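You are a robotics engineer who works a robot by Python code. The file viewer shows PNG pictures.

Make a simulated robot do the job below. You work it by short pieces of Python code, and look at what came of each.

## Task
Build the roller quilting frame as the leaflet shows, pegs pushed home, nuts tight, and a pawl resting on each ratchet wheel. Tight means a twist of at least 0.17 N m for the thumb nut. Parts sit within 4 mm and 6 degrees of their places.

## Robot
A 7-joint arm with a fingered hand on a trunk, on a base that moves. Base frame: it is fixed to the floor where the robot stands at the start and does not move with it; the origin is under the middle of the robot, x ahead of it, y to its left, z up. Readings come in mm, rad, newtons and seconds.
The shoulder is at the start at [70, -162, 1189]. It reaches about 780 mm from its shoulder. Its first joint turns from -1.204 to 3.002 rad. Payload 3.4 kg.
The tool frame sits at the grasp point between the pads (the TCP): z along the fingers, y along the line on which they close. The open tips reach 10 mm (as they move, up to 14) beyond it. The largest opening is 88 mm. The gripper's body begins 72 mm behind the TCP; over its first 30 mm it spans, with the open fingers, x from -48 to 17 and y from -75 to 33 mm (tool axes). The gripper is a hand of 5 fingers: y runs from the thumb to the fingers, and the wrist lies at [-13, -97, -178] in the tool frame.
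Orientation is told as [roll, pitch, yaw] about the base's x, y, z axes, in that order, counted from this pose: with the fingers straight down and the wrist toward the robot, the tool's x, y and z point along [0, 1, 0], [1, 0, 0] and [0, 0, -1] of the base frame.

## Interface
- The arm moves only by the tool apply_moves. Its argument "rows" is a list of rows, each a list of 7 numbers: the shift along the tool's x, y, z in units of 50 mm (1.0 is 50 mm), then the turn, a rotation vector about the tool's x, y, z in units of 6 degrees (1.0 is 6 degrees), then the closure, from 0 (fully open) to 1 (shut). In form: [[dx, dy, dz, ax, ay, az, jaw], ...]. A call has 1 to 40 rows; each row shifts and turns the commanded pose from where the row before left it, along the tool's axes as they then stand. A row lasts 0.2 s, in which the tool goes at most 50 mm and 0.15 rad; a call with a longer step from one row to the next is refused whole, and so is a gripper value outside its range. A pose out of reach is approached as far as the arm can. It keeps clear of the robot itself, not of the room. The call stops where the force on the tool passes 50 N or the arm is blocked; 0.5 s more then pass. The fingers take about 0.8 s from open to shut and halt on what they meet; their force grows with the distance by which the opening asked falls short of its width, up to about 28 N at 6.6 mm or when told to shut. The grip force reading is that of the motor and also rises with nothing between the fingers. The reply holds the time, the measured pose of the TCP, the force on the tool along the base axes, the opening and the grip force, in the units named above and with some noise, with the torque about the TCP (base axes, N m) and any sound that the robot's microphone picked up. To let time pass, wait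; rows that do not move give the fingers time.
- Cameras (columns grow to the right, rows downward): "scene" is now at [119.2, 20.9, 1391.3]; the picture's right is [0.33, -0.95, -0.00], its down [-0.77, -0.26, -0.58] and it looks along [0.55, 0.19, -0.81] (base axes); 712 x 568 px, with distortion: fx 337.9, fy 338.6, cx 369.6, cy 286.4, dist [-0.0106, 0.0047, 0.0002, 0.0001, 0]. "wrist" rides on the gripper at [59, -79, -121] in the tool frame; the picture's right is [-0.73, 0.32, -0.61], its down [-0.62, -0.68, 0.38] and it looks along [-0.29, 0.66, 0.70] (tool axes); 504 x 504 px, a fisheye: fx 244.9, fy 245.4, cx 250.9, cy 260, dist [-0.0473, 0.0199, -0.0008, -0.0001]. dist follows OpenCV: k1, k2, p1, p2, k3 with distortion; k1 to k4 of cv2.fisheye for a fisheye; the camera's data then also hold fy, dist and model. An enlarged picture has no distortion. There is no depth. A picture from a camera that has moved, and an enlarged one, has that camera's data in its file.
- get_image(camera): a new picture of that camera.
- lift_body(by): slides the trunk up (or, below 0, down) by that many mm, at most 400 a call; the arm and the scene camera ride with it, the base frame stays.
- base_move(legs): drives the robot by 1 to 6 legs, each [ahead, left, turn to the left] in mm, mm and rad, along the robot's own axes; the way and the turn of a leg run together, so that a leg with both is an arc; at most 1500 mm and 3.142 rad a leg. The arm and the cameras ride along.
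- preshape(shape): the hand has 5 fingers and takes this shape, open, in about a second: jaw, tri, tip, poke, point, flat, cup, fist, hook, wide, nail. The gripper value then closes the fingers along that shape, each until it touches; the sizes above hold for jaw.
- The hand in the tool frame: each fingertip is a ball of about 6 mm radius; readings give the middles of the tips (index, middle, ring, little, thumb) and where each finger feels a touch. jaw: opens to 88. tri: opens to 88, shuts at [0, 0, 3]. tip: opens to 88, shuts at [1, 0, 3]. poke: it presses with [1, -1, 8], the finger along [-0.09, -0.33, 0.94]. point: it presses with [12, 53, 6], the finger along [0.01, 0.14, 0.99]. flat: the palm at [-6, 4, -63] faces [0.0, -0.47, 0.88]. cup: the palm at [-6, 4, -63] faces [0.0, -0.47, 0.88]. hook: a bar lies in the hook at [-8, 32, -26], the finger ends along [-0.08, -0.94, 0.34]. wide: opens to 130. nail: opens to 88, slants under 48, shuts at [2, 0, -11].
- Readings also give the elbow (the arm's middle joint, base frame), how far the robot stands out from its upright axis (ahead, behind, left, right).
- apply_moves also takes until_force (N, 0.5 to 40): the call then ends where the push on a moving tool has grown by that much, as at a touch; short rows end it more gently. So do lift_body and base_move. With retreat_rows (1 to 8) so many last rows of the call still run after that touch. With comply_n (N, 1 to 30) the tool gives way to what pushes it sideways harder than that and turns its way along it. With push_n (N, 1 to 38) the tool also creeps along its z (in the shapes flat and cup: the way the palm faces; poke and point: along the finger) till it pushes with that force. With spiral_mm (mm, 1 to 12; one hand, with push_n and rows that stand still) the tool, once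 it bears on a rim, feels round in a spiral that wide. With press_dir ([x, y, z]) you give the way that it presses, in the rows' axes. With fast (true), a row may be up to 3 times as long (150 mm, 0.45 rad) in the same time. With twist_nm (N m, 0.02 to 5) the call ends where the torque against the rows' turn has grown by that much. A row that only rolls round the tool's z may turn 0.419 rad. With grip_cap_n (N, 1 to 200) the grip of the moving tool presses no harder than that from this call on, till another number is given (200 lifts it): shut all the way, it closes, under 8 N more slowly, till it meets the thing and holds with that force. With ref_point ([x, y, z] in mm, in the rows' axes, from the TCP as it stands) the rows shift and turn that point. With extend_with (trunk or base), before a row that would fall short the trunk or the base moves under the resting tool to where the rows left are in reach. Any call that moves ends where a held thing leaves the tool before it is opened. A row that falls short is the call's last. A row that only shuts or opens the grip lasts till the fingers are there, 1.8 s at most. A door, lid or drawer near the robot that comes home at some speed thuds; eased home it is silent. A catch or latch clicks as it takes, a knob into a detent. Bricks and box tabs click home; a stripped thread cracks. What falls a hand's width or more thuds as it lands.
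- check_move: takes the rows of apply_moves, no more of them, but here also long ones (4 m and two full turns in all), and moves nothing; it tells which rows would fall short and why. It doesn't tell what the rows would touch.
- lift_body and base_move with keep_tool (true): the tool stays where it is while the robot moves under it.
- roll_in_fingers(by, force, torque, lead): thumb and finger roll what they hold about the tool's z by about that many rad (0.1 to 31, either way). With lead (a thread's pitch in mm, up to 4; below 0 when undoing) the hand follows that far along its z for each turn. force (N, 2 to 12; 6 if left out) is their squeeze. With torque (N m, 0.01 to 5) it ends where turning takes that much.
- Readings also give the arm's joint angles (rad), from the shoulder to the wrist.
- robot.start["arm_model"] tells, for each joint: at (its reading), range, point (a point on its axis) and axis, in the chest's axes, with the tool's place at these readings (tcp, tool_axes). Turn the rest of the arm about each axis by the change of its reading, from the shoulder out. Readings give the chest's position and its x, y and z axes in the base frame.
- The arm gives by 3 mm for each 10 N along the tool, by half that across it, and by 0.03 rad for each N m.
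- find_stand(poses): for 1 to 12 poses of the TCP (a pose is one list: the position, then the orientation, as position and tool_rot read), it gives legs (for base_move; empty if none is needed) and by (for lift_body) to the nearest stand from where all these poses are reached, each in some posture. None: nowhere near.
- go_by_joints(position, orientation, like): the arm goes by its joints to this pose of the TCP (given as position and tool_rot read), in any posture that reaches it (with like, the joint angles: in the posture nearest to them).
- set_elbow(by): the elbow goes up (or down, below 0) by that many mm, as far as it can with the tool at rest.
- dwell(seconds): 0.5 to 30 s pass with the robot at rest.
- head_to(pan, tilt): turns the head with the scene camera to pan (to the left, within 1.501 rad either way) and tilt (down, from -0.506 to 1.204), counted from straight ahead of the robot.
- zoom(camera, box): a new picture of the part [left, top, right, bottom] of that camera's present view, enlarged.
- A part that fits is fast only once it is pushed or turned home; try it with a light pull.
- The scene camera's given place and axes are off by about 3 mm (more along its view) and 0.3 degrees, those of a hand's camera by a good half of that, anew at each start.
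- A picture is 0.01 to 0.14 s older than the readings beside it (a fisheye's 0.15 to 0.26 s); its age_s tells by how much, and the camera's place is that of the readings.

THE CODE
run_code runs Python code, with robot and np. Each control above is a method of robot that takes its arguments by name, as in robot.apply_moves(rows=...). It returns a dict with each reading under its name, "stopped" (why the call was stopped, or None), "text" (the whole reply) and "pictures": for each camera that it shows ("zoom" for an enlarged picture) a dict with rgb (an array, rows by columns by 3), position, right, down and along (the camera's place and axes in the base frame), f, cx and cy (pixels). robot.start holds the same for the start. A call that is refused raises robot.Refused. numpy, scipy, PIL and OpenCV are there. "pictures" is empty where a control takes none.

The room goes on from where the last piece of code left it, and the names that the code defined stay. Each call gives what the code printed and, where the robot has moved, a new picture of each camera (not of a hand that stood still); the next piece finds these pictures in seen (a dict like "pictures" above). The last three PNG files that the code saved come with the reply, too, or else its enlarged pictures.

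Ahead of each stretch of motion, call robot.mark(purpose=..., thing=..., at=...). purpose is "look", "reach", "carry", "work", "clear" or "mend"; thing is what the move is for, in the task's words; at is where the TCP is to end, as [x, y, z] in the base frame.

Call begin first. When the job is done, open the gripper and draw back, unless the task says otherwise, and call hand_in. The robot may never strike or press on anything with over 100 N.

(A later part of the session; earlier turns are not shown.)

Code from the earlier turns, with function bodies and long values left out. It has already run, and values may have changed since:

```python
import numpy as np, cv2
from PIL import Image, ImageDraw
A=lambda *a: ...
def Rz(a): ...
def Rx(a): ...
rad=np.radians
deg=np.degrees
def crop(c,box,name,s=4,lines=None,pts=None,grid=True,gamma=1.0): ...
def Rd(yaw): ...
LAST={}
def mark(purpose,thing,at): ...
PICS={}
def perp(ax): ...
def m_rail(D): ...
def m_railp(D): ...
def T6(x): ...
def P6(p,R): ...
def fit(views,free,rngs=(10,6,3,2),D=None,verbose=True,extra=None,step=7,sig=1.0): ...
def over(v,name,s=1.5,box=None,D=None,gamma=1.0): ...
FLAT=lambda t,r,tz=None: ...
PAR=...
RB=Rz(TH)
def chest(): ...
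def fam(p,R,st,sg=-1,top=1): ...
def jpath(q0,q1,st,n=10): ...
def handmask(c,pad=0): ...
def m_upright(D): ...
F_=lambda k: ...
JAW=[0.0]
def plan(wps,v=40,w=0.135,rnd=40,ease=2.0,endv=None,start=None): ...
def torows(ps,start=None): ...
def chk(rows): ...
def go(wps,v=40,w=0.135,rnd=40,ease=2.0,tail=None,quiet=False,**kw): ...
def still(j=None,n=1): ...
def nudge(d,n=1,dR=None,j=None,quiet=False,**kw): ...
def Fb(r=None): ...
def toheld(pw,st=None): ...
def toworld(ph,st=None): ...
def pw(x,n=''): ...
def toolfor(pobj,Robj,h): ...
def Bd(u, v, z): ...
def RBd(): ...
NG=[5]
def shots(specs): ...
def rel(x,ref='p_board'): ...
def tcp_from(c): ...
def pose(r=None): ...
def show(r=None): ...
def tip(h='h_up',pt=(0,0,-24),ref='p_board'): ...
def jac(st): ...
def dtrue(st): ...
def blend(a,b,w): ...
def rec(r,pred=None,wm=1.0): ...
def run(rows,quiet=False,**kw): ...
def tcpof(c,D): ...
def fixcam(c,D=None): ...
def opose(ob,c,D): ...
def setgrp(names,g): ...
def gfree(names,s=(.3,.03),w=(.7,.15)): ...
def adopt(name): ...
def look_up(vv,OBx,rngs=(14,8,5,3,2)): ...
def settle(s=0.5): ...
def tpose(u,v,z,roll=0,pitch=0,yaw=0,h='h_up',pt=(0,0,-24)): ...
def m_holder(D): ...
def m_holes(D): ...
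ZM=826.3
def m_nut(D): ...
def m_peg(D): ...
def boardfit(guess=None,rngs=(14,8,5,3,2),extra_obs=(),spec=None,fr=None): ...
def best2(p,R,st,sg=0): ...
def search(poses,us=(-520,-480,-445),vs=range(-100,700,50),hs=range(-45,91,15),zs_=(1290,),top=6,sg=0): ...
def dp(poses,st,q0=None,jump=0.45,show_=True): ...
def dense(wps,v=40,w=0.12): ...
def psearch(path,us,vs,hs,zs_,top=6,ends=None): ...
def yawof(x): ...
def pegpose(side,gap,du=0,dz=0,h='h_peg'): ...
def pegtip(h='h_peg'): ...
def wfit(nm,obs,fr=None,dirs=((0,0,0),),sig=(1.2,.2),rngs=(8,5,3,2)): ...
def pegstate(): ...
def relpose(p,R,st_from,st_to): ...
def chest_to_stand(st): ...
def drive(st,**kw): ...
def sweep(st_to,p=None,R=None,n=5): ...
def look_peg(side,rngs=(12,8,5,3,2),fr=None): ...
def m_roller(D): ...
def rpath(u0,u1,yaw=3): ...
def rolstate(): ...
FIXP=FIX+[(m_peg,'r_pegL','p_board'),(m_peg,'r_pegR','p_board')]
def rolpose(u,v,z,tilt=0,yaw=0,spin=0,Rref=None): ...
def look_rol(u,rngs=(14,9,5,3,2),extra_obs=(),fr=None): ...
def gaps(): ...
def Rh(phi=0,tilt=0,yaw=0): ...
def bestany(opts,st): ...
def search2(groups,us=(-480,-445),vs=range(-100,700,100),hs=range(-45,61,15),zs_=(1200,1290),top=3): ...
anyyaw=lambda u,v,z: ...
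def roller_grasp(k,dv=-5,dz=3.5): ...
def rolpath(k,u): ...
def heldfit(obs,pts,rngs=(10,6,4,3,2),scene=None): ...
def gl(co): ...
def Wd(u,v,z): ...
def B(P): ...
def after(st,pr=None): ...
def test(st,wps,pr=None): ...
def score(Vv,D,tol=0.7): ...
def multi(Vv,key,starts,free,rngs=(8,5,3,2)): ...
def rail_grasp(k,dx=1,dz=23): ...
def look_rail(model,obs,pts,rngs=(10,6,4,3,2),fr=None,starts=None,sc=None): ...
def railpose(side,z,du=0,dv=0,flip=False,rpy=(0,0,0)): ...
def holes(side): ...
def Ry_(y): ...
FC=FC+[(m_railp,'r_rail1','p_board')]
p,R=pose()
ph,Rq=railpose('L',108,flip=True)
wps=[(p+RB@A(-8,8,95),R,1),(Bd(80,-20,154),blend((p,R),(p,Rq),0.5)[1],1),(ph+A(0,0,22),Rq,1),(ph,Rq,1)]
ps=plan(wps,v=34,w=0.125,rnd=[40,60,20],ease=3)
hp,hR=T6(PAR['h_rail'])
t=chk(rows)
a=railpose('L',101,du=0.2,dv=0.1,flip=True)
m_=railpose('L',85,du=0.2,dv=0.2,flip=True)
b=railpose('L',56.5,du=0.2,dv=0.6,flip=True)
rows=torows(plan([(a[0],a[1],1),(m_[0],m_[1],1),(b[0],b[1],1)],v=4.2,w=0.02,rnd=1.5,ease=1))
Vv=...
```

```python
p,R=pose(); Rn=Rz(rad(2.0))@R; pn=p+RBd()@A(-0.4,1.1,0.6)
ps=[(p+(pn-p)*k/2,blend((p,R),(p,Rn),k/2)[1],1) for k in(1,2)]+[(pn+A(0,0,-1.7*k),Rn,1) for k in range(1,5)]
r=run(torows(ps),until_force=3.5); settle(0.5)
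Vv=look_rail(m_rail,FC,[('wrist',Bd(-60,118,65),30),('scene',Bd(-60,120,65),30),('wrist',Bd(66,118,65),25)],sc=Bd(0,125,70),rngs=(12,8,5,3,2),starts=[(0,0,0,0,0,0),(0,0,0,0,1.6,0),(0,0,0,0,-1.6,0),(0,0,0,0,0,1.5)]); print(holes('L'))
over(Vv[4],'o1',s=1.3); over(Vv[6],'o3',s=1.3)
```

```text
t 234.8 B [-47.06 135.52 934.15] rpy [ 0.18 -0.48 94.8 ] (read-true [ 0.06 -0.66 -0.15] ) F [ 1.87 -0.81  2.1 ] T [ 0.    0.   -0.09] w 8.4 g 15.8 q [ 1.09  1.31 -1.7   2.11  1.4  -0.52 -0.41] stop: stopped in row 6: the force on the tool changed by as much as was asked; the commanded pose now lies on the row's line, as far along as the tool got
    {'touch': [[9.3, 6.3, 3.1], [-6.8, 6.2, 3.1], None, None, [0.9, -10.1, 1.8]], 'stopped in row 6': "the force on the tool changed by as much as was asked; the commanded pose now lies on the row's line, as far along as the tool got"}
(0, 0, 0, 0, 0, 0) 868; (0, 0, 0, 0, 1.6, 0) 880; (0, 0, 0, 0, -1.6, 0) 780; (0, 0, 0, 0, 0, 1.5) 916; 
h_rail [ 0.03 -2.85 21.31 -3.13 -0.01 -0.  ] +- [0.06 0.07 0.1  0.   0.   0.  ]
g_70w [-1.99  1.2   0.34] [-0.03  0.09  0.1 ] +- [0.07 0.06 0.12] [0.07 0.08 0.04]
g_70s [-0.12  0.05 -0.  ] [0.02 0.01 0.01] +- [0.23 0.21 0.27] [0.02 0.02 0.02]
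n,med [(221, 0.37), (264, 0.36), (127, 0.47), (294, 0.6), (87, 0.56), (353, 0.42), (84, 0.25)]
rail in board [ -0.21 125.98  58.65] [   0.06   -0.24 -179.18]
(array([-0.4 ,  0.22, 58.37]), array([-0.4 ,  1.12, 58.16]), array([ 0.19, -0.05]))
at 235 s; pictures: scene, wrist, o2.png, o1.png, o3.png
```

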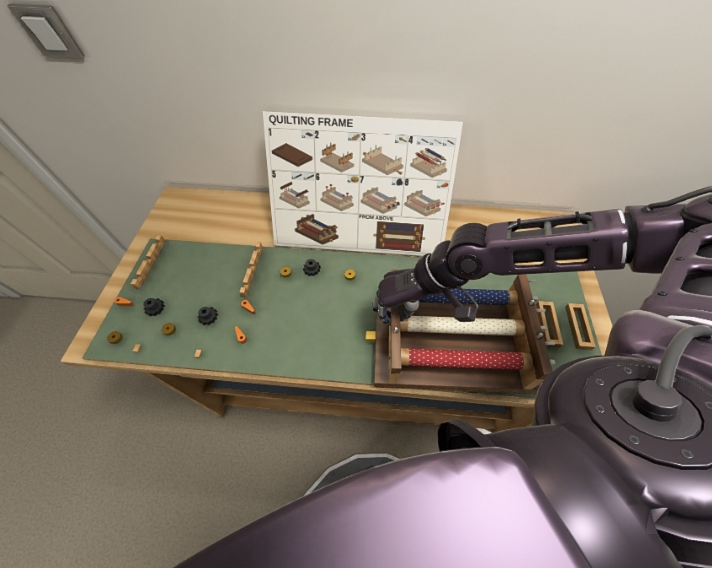

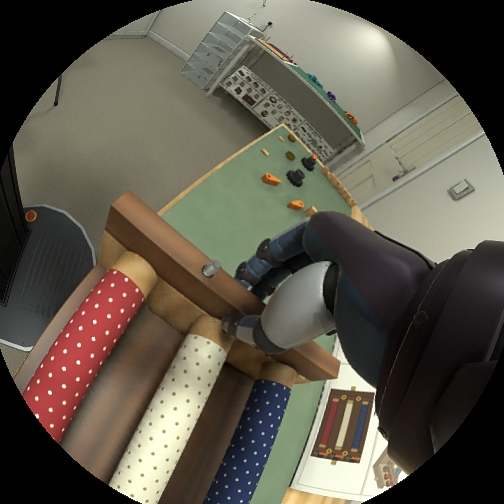

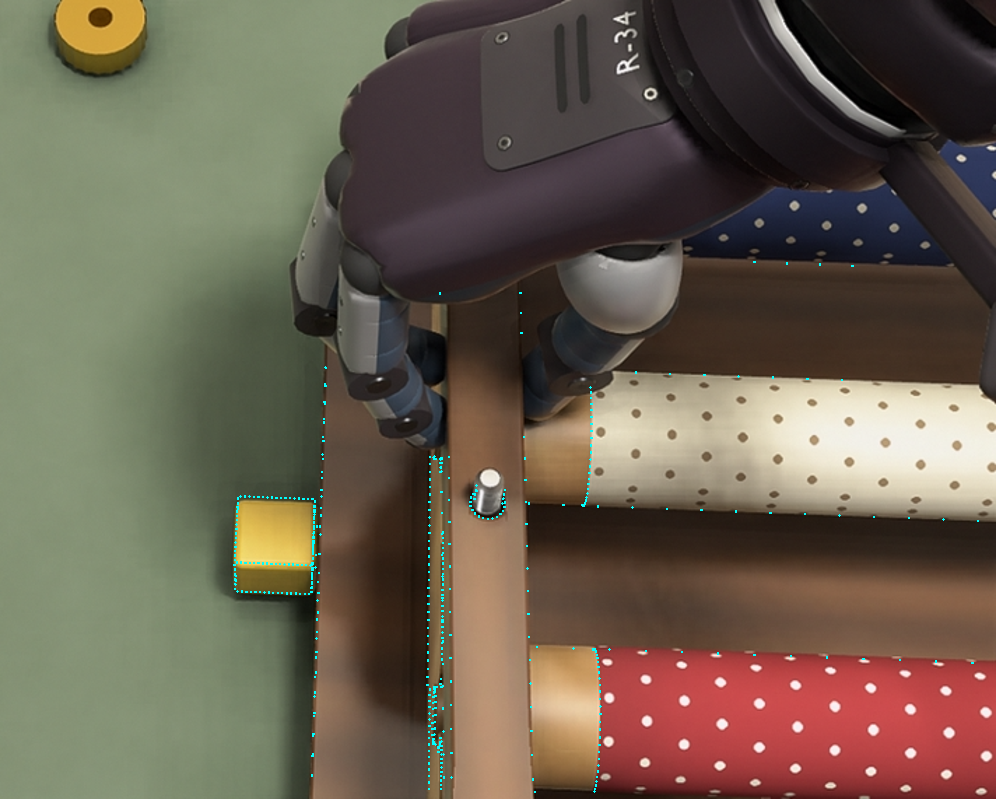

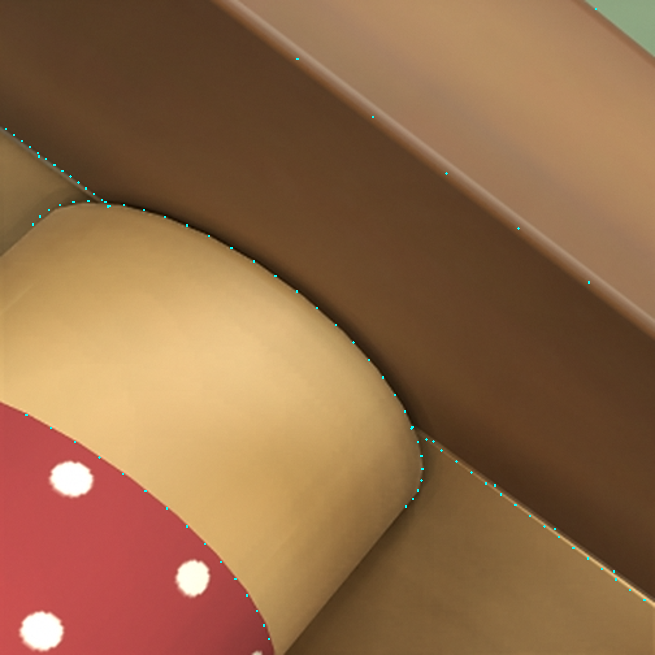

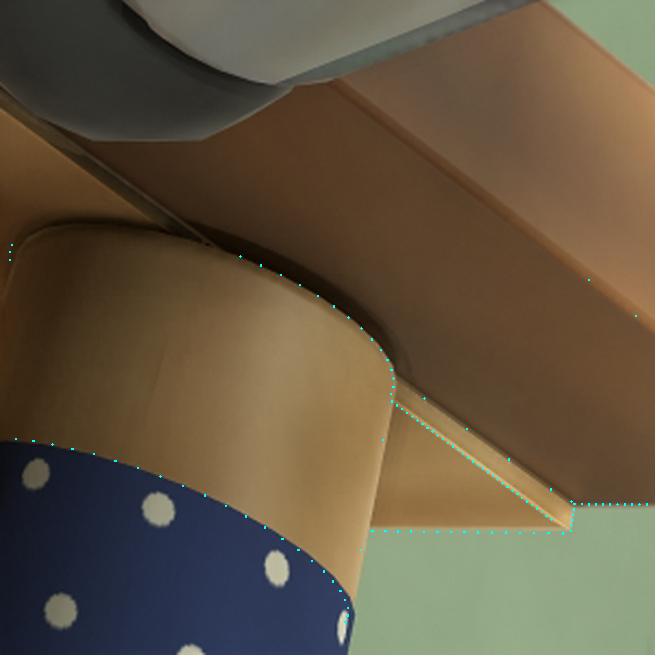

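```python
q_,Q_=T6(toworld(PAR['h_rail'])); PAR['r_rail2']=P6(RBd().T@(q_-Bd(0,0,0)),RBd().T@Q_)
FC=FIXP+[(m_roller,k,'p_board') for k in('r_cream','r_red','r_blue')]+[(m_railp,'r_rail1','p_board'),(m_rail,'r_rail2','p_board')]
p,R=pose(); pn=PAR['p_n4'][:3]; Rn=Rd(72)
rows=still(0.66,1); JAW0=JAW[0]; JAW[0]=0.66
rows2=torows(plan([(p+A(0,0,58),R,0.6),(pn+RB@A(-15,-10,150),Rn,0.3),(pn+A(0,0,62),Rn,0.0)],v=34,rnd=[30,55])); JAW[0]=JAW0
t=chk(rows+rows2); print(len(rows2),t[:100])
if t.startswith('every row'):
    mark('clear','plain cap rail',p+A(0,0,58)); r=run(rows)
    if LAST['width']>22:
        mark('reach','thumb nut',pn+A(0,0,11)); r=run(rows2)
        rec(robot.preshape(shape='tip')); JAW[0]=0; show(); print(LAST['fingertips'])
```

```text
11 every row is in reach
fingertips at the last pose, as now bent (base frame): [[638.0, 350.0, 884.0],
t 236.8 B [-48.61 136.96 934.44] rpy [ 0.26 -0.48 94.9 ] (read-true [ 1.41 -2.06 -0.64] ) F [ 0.02 -0.15  0.31] T [0.   0.01 0.01] w 29.6 g 0.0 q [ 1.09  1.31 -1.7   2.11  1.4  -0.52 -0.41] stop: None
t 240.1 B [104.44 243.49 888.16] rpy [-0.12  0.04 72.1 ] (read-true [ 0.39 -0.15 -0.16] ) F [-0.1   0.02  1.  ] T [ 0.04 -0.01  0.  ] w 82.0 g 0.0 q [ 1.09  0.83 -1.59  1.43  1.37 -0.52 -0.13] stop: None
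t 241.0 B [104.78 243.27 887.93] rpy [-0.17  0.06 72.15] (read-true [ 0.11 -0.15 -0.13] ) F [-0.15  0.24  0.6 ] T [ 0.    0.   -0.02] w 75.7 g 0.0 q [ 1.09  0.83 -1.59  1.43  1.37 -0.52 -0.13] stop: None
[[-0.3, 48.6, 2.3], [-8.3, -4.2, -34.0], [-20.7, -6.6, -46.1], [-29.8, -6.8, -51.7], [0.0, -50.0, 1.3]]
at 241 s; pictures: scene, wrist
```

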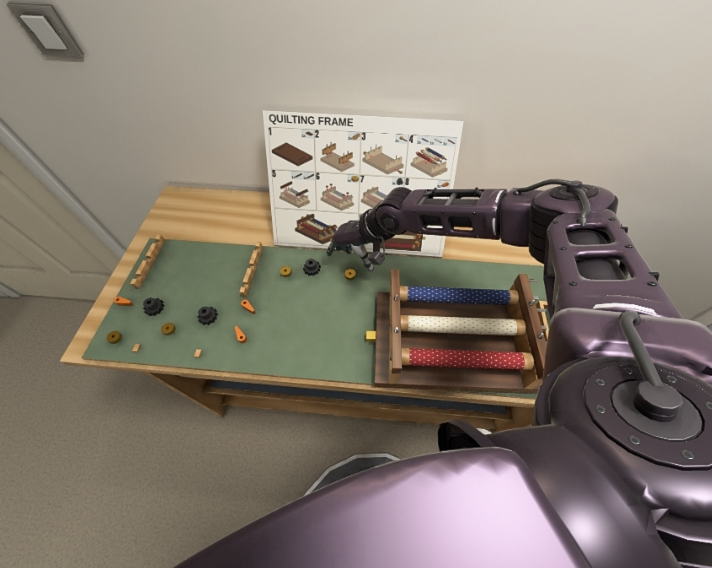

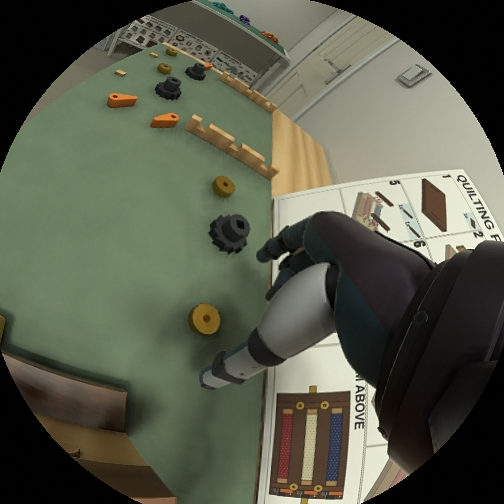

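```python
def look_nut(k,obs=(),half=42,fr=None,more=()):
    pn=PAR[k][:3]+A(0,0,6)
    nm=shots([('wrist',None,0),('wrist',pn,half),('scene',pn,30)]+list(more))
    Vv=[(PICS[n],[(m_nut,k)]+list(obs)) for n in nm]
    if obs: wfit(nm,[(m_nut,k)]+list(obs))
    f={k:[1,1,.1,0,0,0],**gfree(nm,w=(1,.12))}; f.update(fr or {})
    fit(Vv,f,rngs=(14,8,5,3,2),step=4); adopt(nm[0]); print('tcp',B(pose()[0]),'nut in tool',toheld(PAR[k])[:3])
    over(Vv[1],'o1',s=1.5); over(Vv[2],'o2',s=1.2); return Vv
Vv=look_nut('p_n4',FC+[(m_nut,'p_n3')],fr={'nut':[.3,.3,.3]},more=[('wrist',Wd(114,337,836),36),('scene',Wd(114,337,836),30),('scene',Bd(0,125,40),70)])
nmN4=[k for k in PICS if k.startswith('s%d_'%NG[0])]
Image.fromarray(PICS[nmN4[3]]['rgb']).resize((900,900),Image.BICUBIC).save('o3.png')
```

```text
p_n4 [103.14 243.41 826.3 ] rpy [0. 0. 0.] +- [0.14 0.09 0.1 ] [0. 0. 0.]
g_71w [-0.53 -0.05 -0.23] [ 0.01 -0.03 -0.1 ] +- [0.16 0.13 0.3 ] [0.1  0.11 0.08]
g_71s [-0.32 -0.04  0.13] [ 0.02  0.01 -0.01] +- [0.22 0.2  0.25] [0.02 0.02 0.02]
nut [12.35 10.7   3.36] +- [0.03 0.16 0.05]
n,med [(172, 0.45), (135, 0.22), (139, 0.28), (11, 0.61), (92, 1.22), (783, 0.51)]
tcp [104.25 243.34 887.71] nut in tool [ 1.29 -0.22 61.41]
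at 241 s; pictures: o1.png, o2.png, o3.png
```

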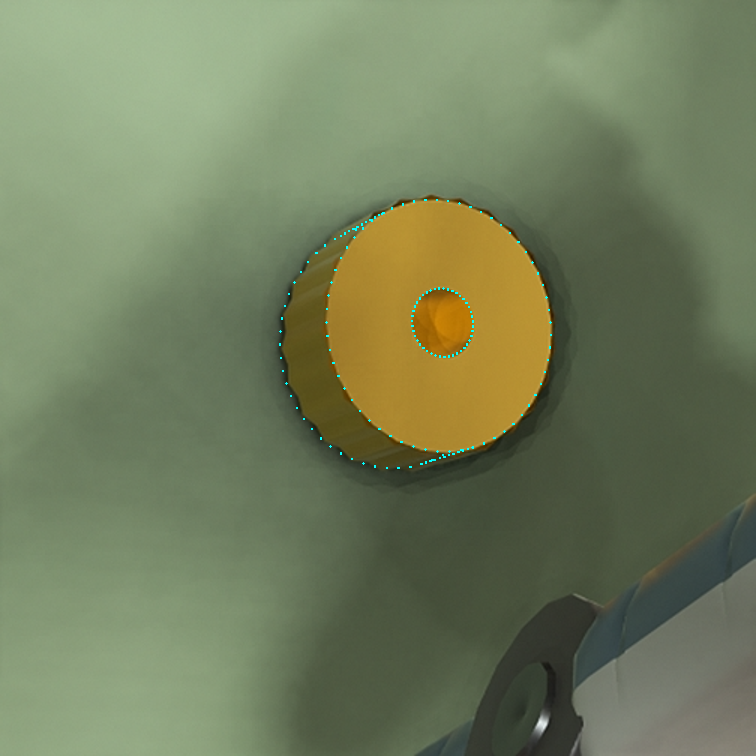

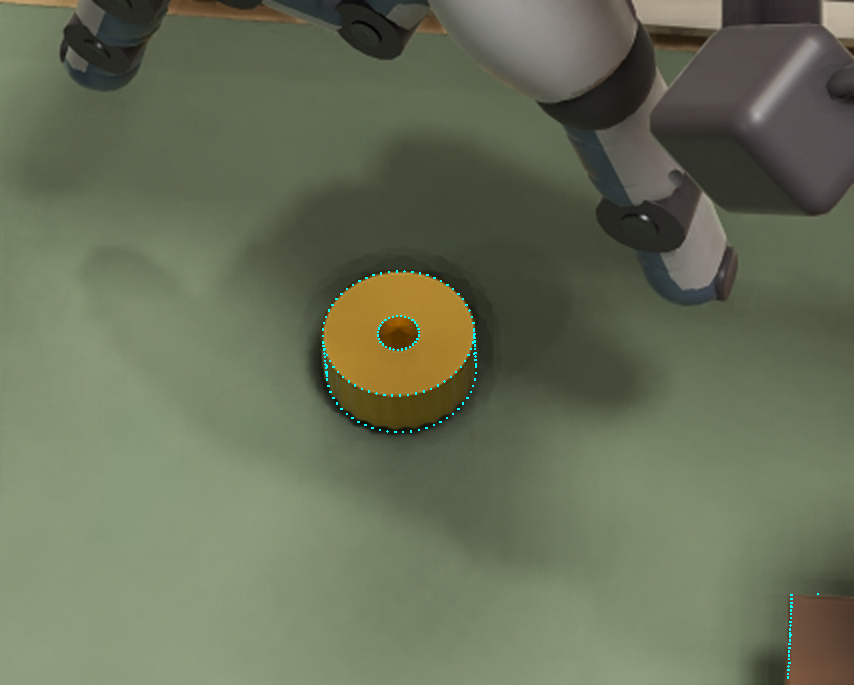

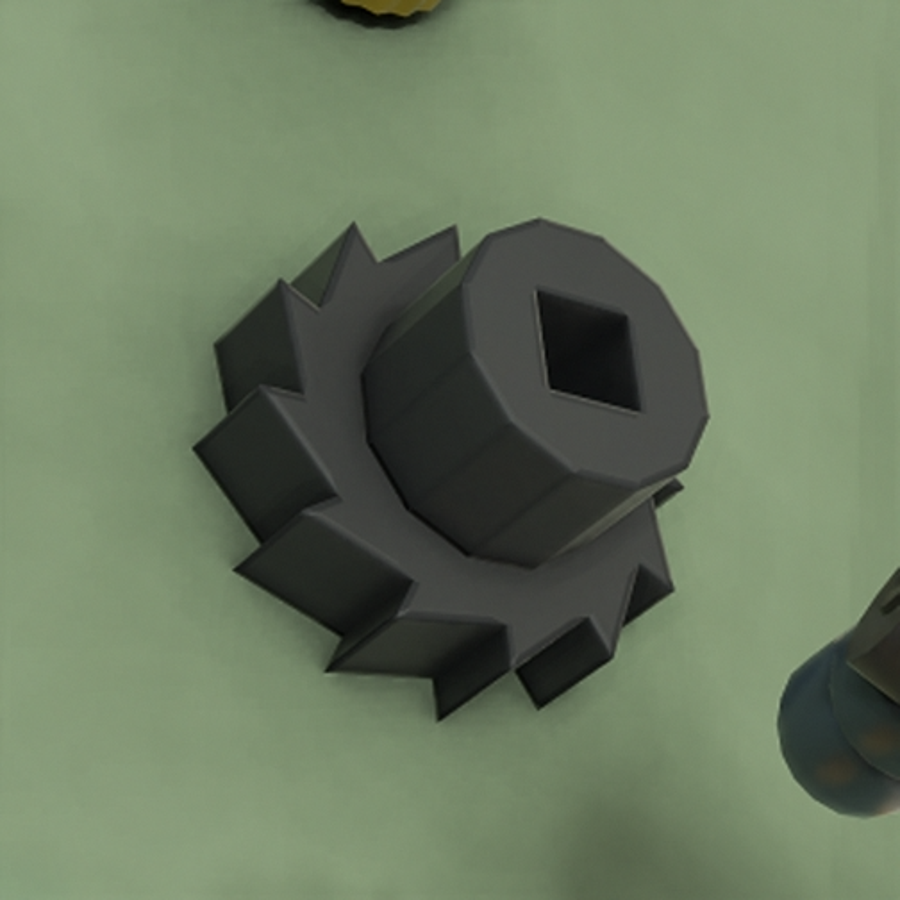

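```python
pn=PAR['p_n4'][:3].copy(); Rn=Rd(72); c0=pn-Rn@A(0.5,-0.5,0); c0[2]=ZM
rows=torows(plan([(c0+A(0,0,32),Rn,0.55),(c0+A(0,0,14),Rn,0.6)],v=14,rnd=8))+still(0.6,2)
r=run(rows); print(LAST['fingertips'])
if not r['stopped']:
    r=nudge((0,0,-6),n=10,until_force=1.5); print(B(pose()[0])[2]-ZM, LAST['fingertips'])
```

```text
t 243.1 B [103.97 243.59 840.47] rpy [-0.04  0.02 72.03] (read-true [ 0.69 -0.11  0.43] ) F [ 0.26 -0.21 -0.14] T [0.02 0.01 0.02] w 33.9 g 0.1 q [ 1.01  0.75 -1.6   1.27  1.46 -0.43 -0.28] stop: None
[[-0.1, 22.2, 3.3], [-7.6, -3.6, -39.2], [-20.6, -5.6, -46.8], [-29.8, -6.8, -51.7], [0.1, -23.8, 3.0]]
t 244.7 B [105.39 242.13 839.07] rpy [-0.17  0.04 72.15] (read-true [ 0.03 -0.35 -0.27] ) F [-0.11  0.43 -0.5 ] T [-0.02  0.01 -0.01] w 33.5 g 0.0 q [ 1.01  0.75 -1.6   1.26  1.46 -0.43 -0.28] stop: stopped in row 6: the force on the tool changed by as much as was asked; the commanded pose now lies on the row's line, as far along as the tool got
    {'stopped in row 6': "the force on the tool changed by as much as was asked; the commanded pose now lies on the row's line, as far along as the tool got"}
12.765834972347534 [[-0.1, 22.2, 3.3], [-7.6, -3.6, -39.2], [-21.0, -6.1, -46.0], [-29.8, -6.8, -51.7], [0.8, -25.2, 3.0]]
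at 245 s; pictures: scene, wrist
```

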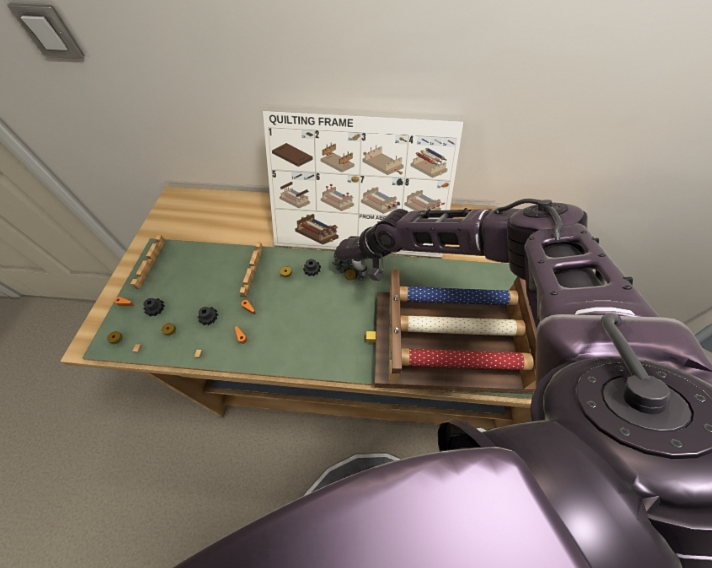

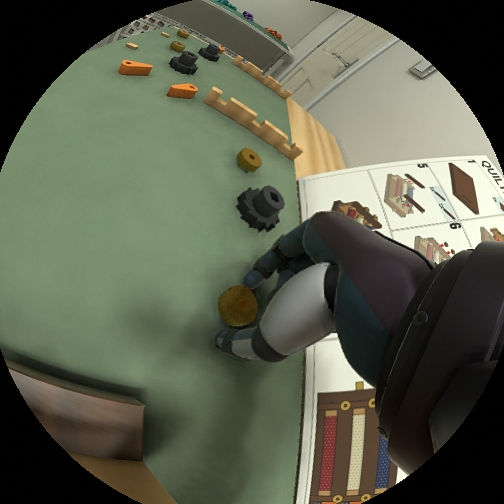

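```python
Vv=look_nut('p_n4',FC+[(m_nut,'p_n3')],half=55,fr={'p_n4':[.2,.2,.05,0,0,0]})
print('height over mat',pose()[0][2]-ZM)
```

```text
p_n4 [103.19 243.2  826.3 ] rpy [0. 0. 0.] +- [0.16 0.12 0.05] [0. 0. 0.]
g_72w [-0.9   0.76 -0.4 ] [ 0.01 -0.01 -0.06] +- [0.18 0.15 0.25] [0.11 0.11 0.1 ]
g_72s [-0.05 -0.02 -0.01] [-0.    0.01  0.  ] +- [0.26 0.24 0.28] [0.02 0.02 0.03]
n,med [(114, 0.34), (94, 0.6), (131, 0.52)]
tcp [104.67 243.06 838.67] nut in tool [ 1.49 -0.32 12.37]
height over mat 12.369932800125525
at 245 s; pictures: o1.png, o2.png
```

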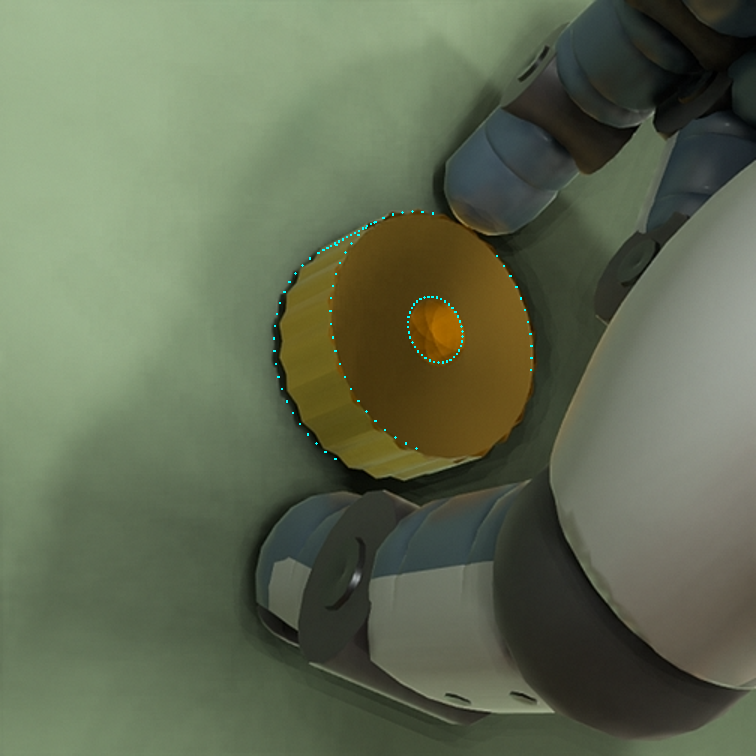

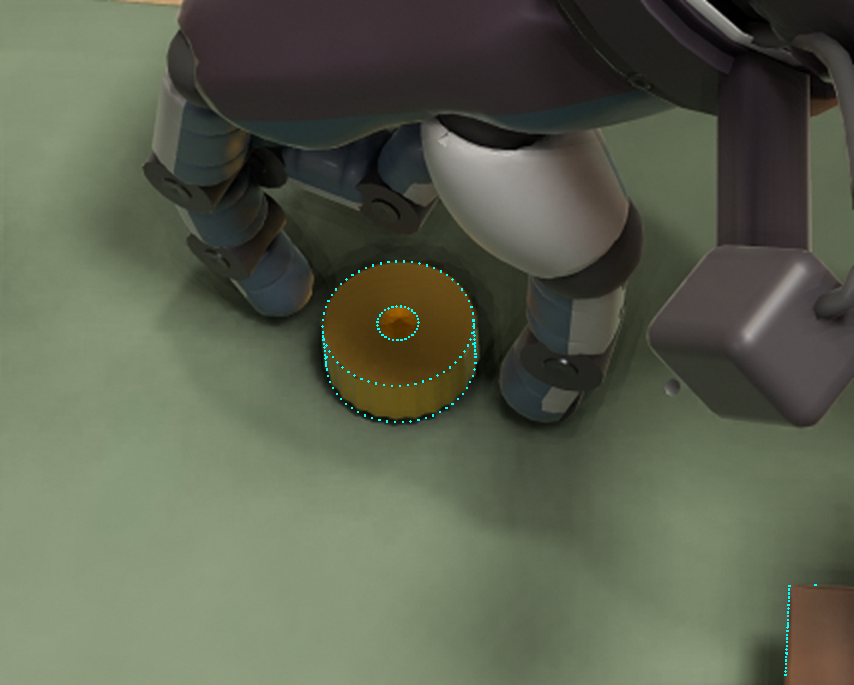

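```python
p,R=pose()
rows=[[0.8/50,0,0,0,0,0,0.63]]+still(1,1)
r=run(rows,grip_cap_n=7); print(LAST['fingertips'])
tc=LAST.get('touch')
def held_nut(obs=(),more=(),rngs=(14,8,5,3,2),fr=None,sc=None):
    pn=T6(toworld(PAR['h_nut']))[0]
    nm=shots([('wrist',None,0),('wrist',pn+A(0,0,-3),55),('scene',pn if sc is None else sc,36)]+list(more))
    if obs: wfit(nm,list(obs))
    Vv=[(PICS[n],[(m_nut,'h_nut','held')]+list(obs)) for n in nm]
    f={'h_nut':[1.5,1.5,1.5,rad(4),rad(4),0],**gfree(nm,w=(1,.12))}; f.update(fr or {})
    fit(Vv,f,rngs=rngs,step=4); adopt(nm[0]); q,Q=T6(PAR['h_nut']); print('nut bottom in tool',q,'axis tilt x,y',deg(np.arcsin(-Q[:2,2])))
    over(Vv[1],'o1',s=1.6); over(Vv[2],'o2',s=1.2); return Vv
if tc and tc[0] is not None and tc[4] is not None and LAST['width']>17:
    q,Q=T6(toheld(PAR['p_n4'])); PAR['h_nut']=P6(q,Rx(np.pi)); print(q)
    p,R=pose(); mark('carry','thumb nut',Bd(33,-125,108))
    r=go([(p+A(0,0,40),R,1)],v=10,tail=still(1,2)); print(LAST['fingertips'])
    Vv=held_nut()
```

```text
t 245.7 B [103.94 243.41 838.76] rpy [-0.18  0.02 72.09] (read-true [-0.15  1.28  0.54] ) F [0.27 0.76 2.2 ] T [ 0.03 -0.03  0.03] w 14.2 g 4.4 q [ 1.01  0.75 -1.6   1.27  1.46 -0.43 -0.27] stop: None
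    {'touch': [[2.2, 17.0, 9.4], None, None, None, [-0.4, -11.2, 2.1]]}
[[-0.7, 16.8, 3.8], [-7.6, -3.6, -39.2], [-21.0, -6.1, -46.0], [-29.8, -6.8, -51.7], [-0.4, -17.1, 2.4]]
at 246 s; pictures: scene, wrist
```

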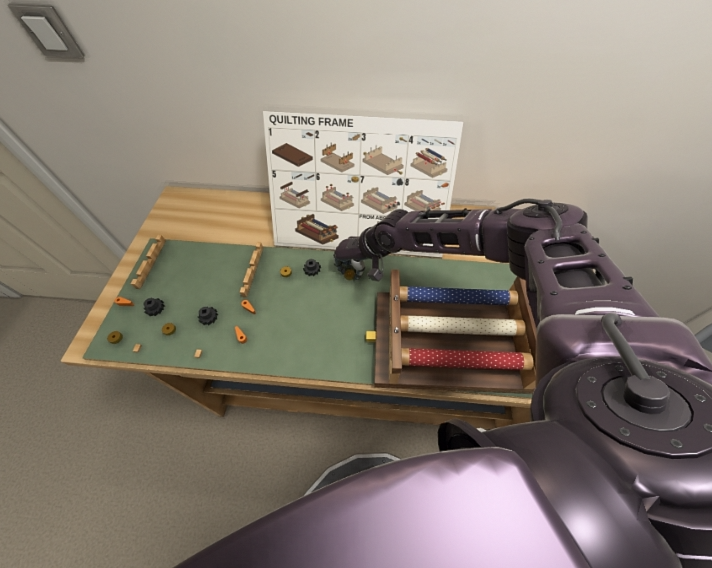

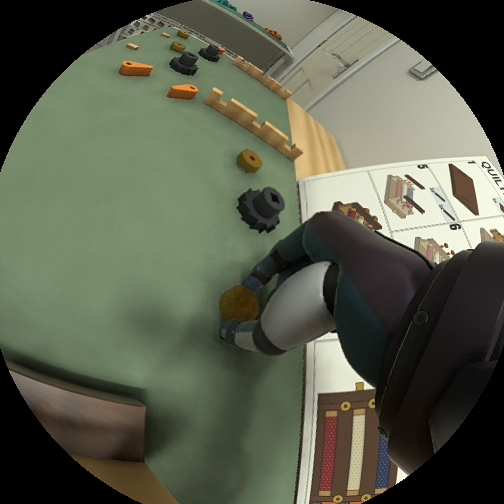

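```python
Vv=look_nut('p_n4',FC+[(m_nut,'p_n3')],half=45,fr={'p_n4':[1.5,1.5,.05,0,0,0]})
p,R=pose(); tp=[p+R@A(t_) for t_ in (LAST['fingertips'][0],LAST['fingertips'][4])]
for i,n in ((1,'o1'),(2,'o2')):
    c=fixcam(Vv[i][0]); L=[]
    for t_ in tp:
        x,y=perp(t_-c['position']); an=np.linspace(0,2*np.pi,25)[:,None]; L.append(t_+6*(np.cos(an)*x+np.sin(an)*y))
    H_,W_=c['rgb'].shape[:2]; crop(c,(0,0,W_,H_),n,s=1.8,lines=L,grid=False)
print(pose()[0][2]-ZM)
```

```text
p_n4 [103.62 244.5  826.3 ] rpy [0. 0. 0.] +- [0.31 0.17 0.05] [0. 0. 0.]
g_73w [-0.3   0.23  0.3 ] [ 0.01 -0.01 -0.04] +- [0.27 0.15 0.29] [0.11 0.12 0.1 ]
g_73s [-0.   -0.05 -0.03] [-0.01  0.   -0.  ] +- [0.27 0.24 0.29] [0.02 0.02 0.03]
n,med [(98, 0.34), (89, 0.39), (101, 0.43)]
tcp [103.7  243.7  839.06] nut in tool [ 0.37  0.73 12.76]
12.763024522203864
at 246 s; pictures: o1.png, o2.png
```

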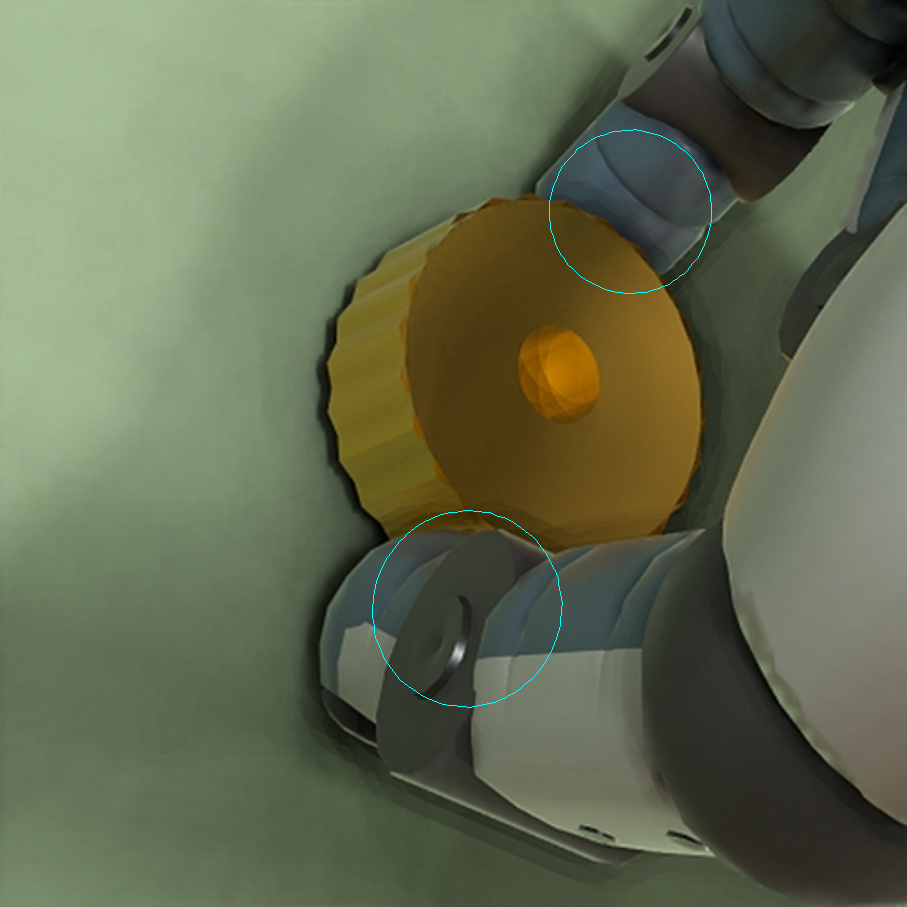

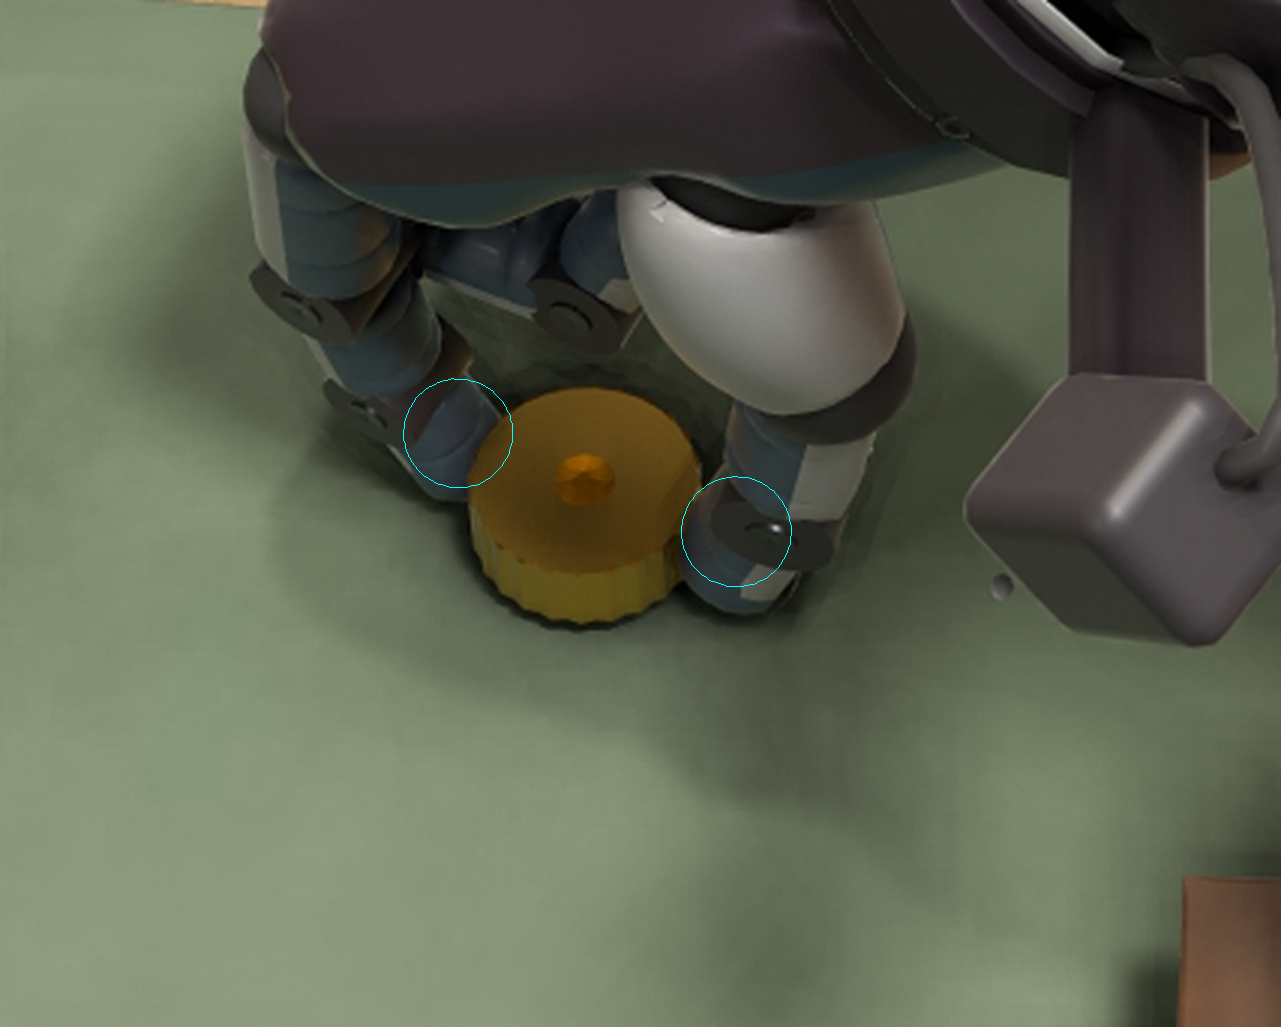

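```python
q,Q=T6(toheld(PAR['p_n4'])); PAR['h_nut']=P6(q+A(0,-1,-1),Rx(np.pi)); print(q)
p,R=pose(); mark('carry','thumb nut',Bd(33,-125,108))
r=nudge((0,0,1.0),n=2,quiet=True)
r=go([(p+A(0,0,40),R,1)],v=9,tail=still(1,2)); print(LAST['fingertips'])
Vv=held_nut()
```

```text
[ 0.37  0.73 12.76]
t 248.6 B [103.67 243.61 879.12] rpy [-0.18  0.03 72.06] (read-true [ 0.1  -0.45  0.58] ) F [-0.07 -0.08 -0.44] T [0.01 0.04 0.02] w 14.6 g 6.7 q [ 1.08  0.82 -1.59  1.41  1.37 -0.5  -0.14] stop: None
    {'touch': [[1.0, 12.1, 3.4], None, None, None, [-1.0, -11.0, 3.3]]}
[[-0.3, 16.9, 4.0], [-8.6, -2.1, -48.5], [-20.9, -3.9, -55.1], [-30.1, -4.3, -58.1], [-0.5, -14.4, 2.9]]
h_nut [ 0.74  0.46 11.75  3.12  0.    0.  ] +- [0.34 0.6  0.77 0.02 0.07 0.  ]
g_74w [-0.24  0.21 -0.06] [ 0.   -0.01 -0.  ] +- [0.67 0.55 0.84] [0.12 0.12 0.12]
g_74s [ 0.02 -0.02  0.01] [-0. -0. -0.] +- [0.29 0.29 0.3 ] [0.03 0.03 0.03]
n,med [(25, 0.5), (68, 0.38), (70, 0.67)]
nut bottom in tool [ 0.74  0.46 11.75] axis tilt x,y [-0.    1.08]
at 249 s; pictures: scene, wrist, o1.png, o2.png
```

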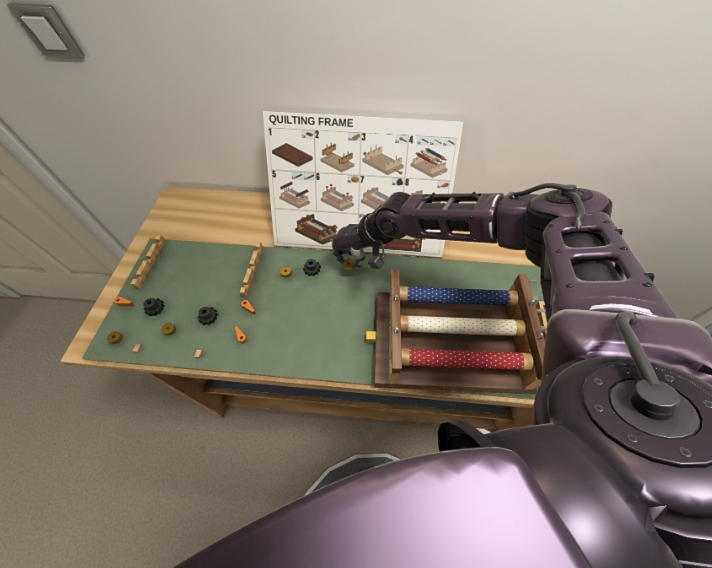

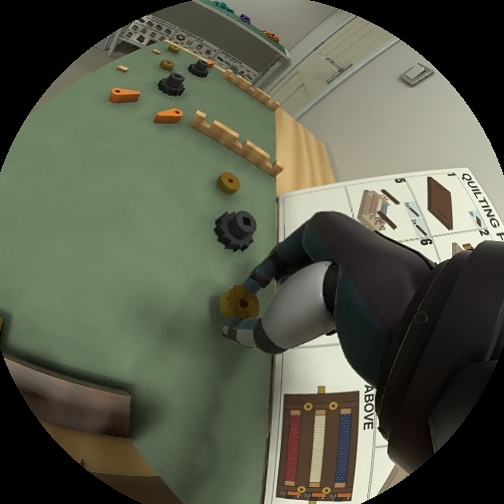

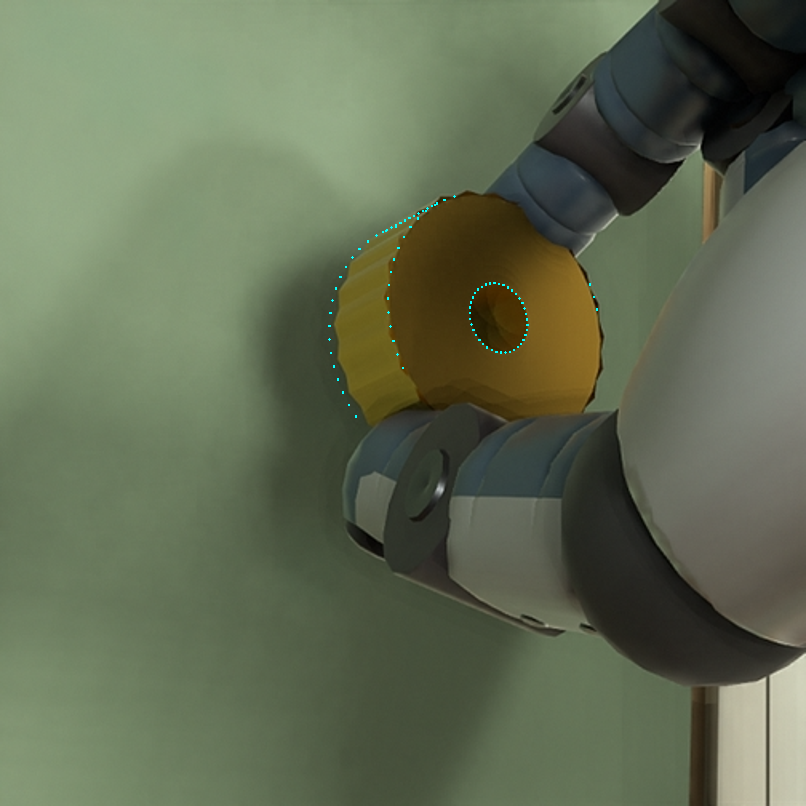

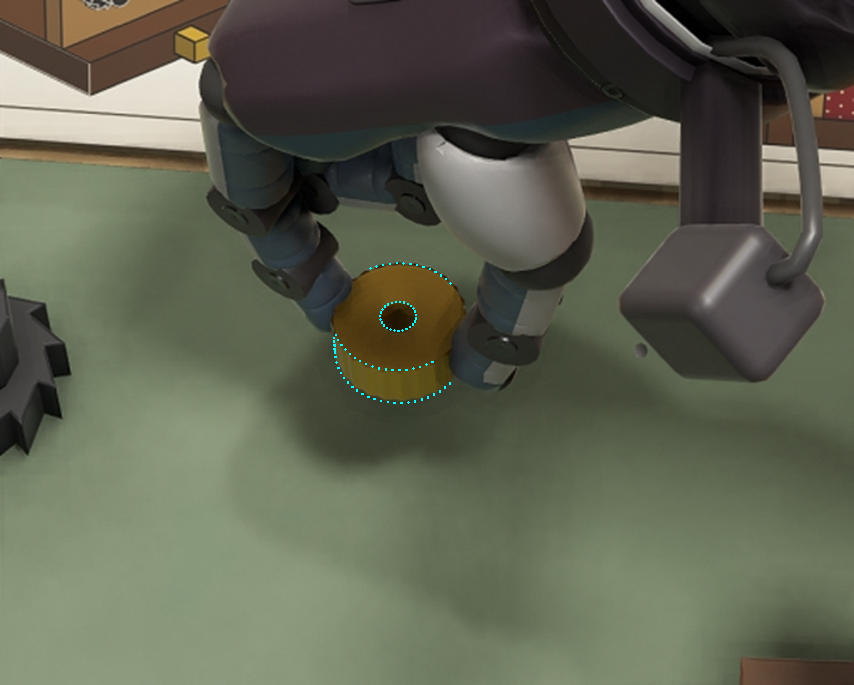

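```python
def held_nut(obs=(),more=(),rngs=(14,8,5,3,2),fr=None,sc=None,nm=None):
    pn=T6(toworld(PAR['h_nut']))[0]
    nm=nm or shots([('wrist',None,0),('wrist',pn+A(0,0,-3),55),('scene',pn if sc is None else sc,36)]+list(more))
    for k in nm: handmask(PICS[k],-2)
    if obs: wfit(nm,list(obs))
    Vv=[(PICS[n],[(m_nut,'h_nut','held')]+list(obs)) for n in nm]
    f={'h_nut':[1.5,1.5,1.0,rad(4),0,rad(6)],**gfree(nm,w=(1,.12))}; f.update(fr or {})
    fit(Vv,f,rngs=rngs,step=4); adopt(nm[0]); q,Q=T6(PAR['h_nut']); print('nut bottom in tool',q,'top leans toward x,y (deg)',deg(np.arcsin(Q[:2,2])))
    over(Vv[1],'o1',s=1.6); over(Vv[2],'o2',s=1.2); return Vv
nm=[k for k in PICS if k.startswith('s%d_'%NG[0])]
Vv=held_nut(nm=nm,fr={'nut':[.2,.5,.1]})
```

```text
h_nut [ 0.24  1.04 11.67  3.11  0.    0.03] +- [0.33 0.49 0.72 0.02 0.   0.02]
g_74w [-0.15  0.03 -0.12] [ 0.   -0.01 -0.  ] +- [0.67 0.53 0.84] [0.12 0.12 0.12]
g_74s [ 0.01 -0.    0.01] [-0. -0. -0.] +- [0.29 0.29 0.3 ] [0.03 0.03 0.03]
nut [12.37  9.96  3.33] +- [0.1  0.25 0.06]
n,med [(31, 0.39), (86, 0.34), (89, 0.45)]
nut bottom in tool [ 0.24  1.04 11.67] top leans toward x,y (deg) [ 1.12 -1.81]
at 249 s; pictures: o1.png, o2.png
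```

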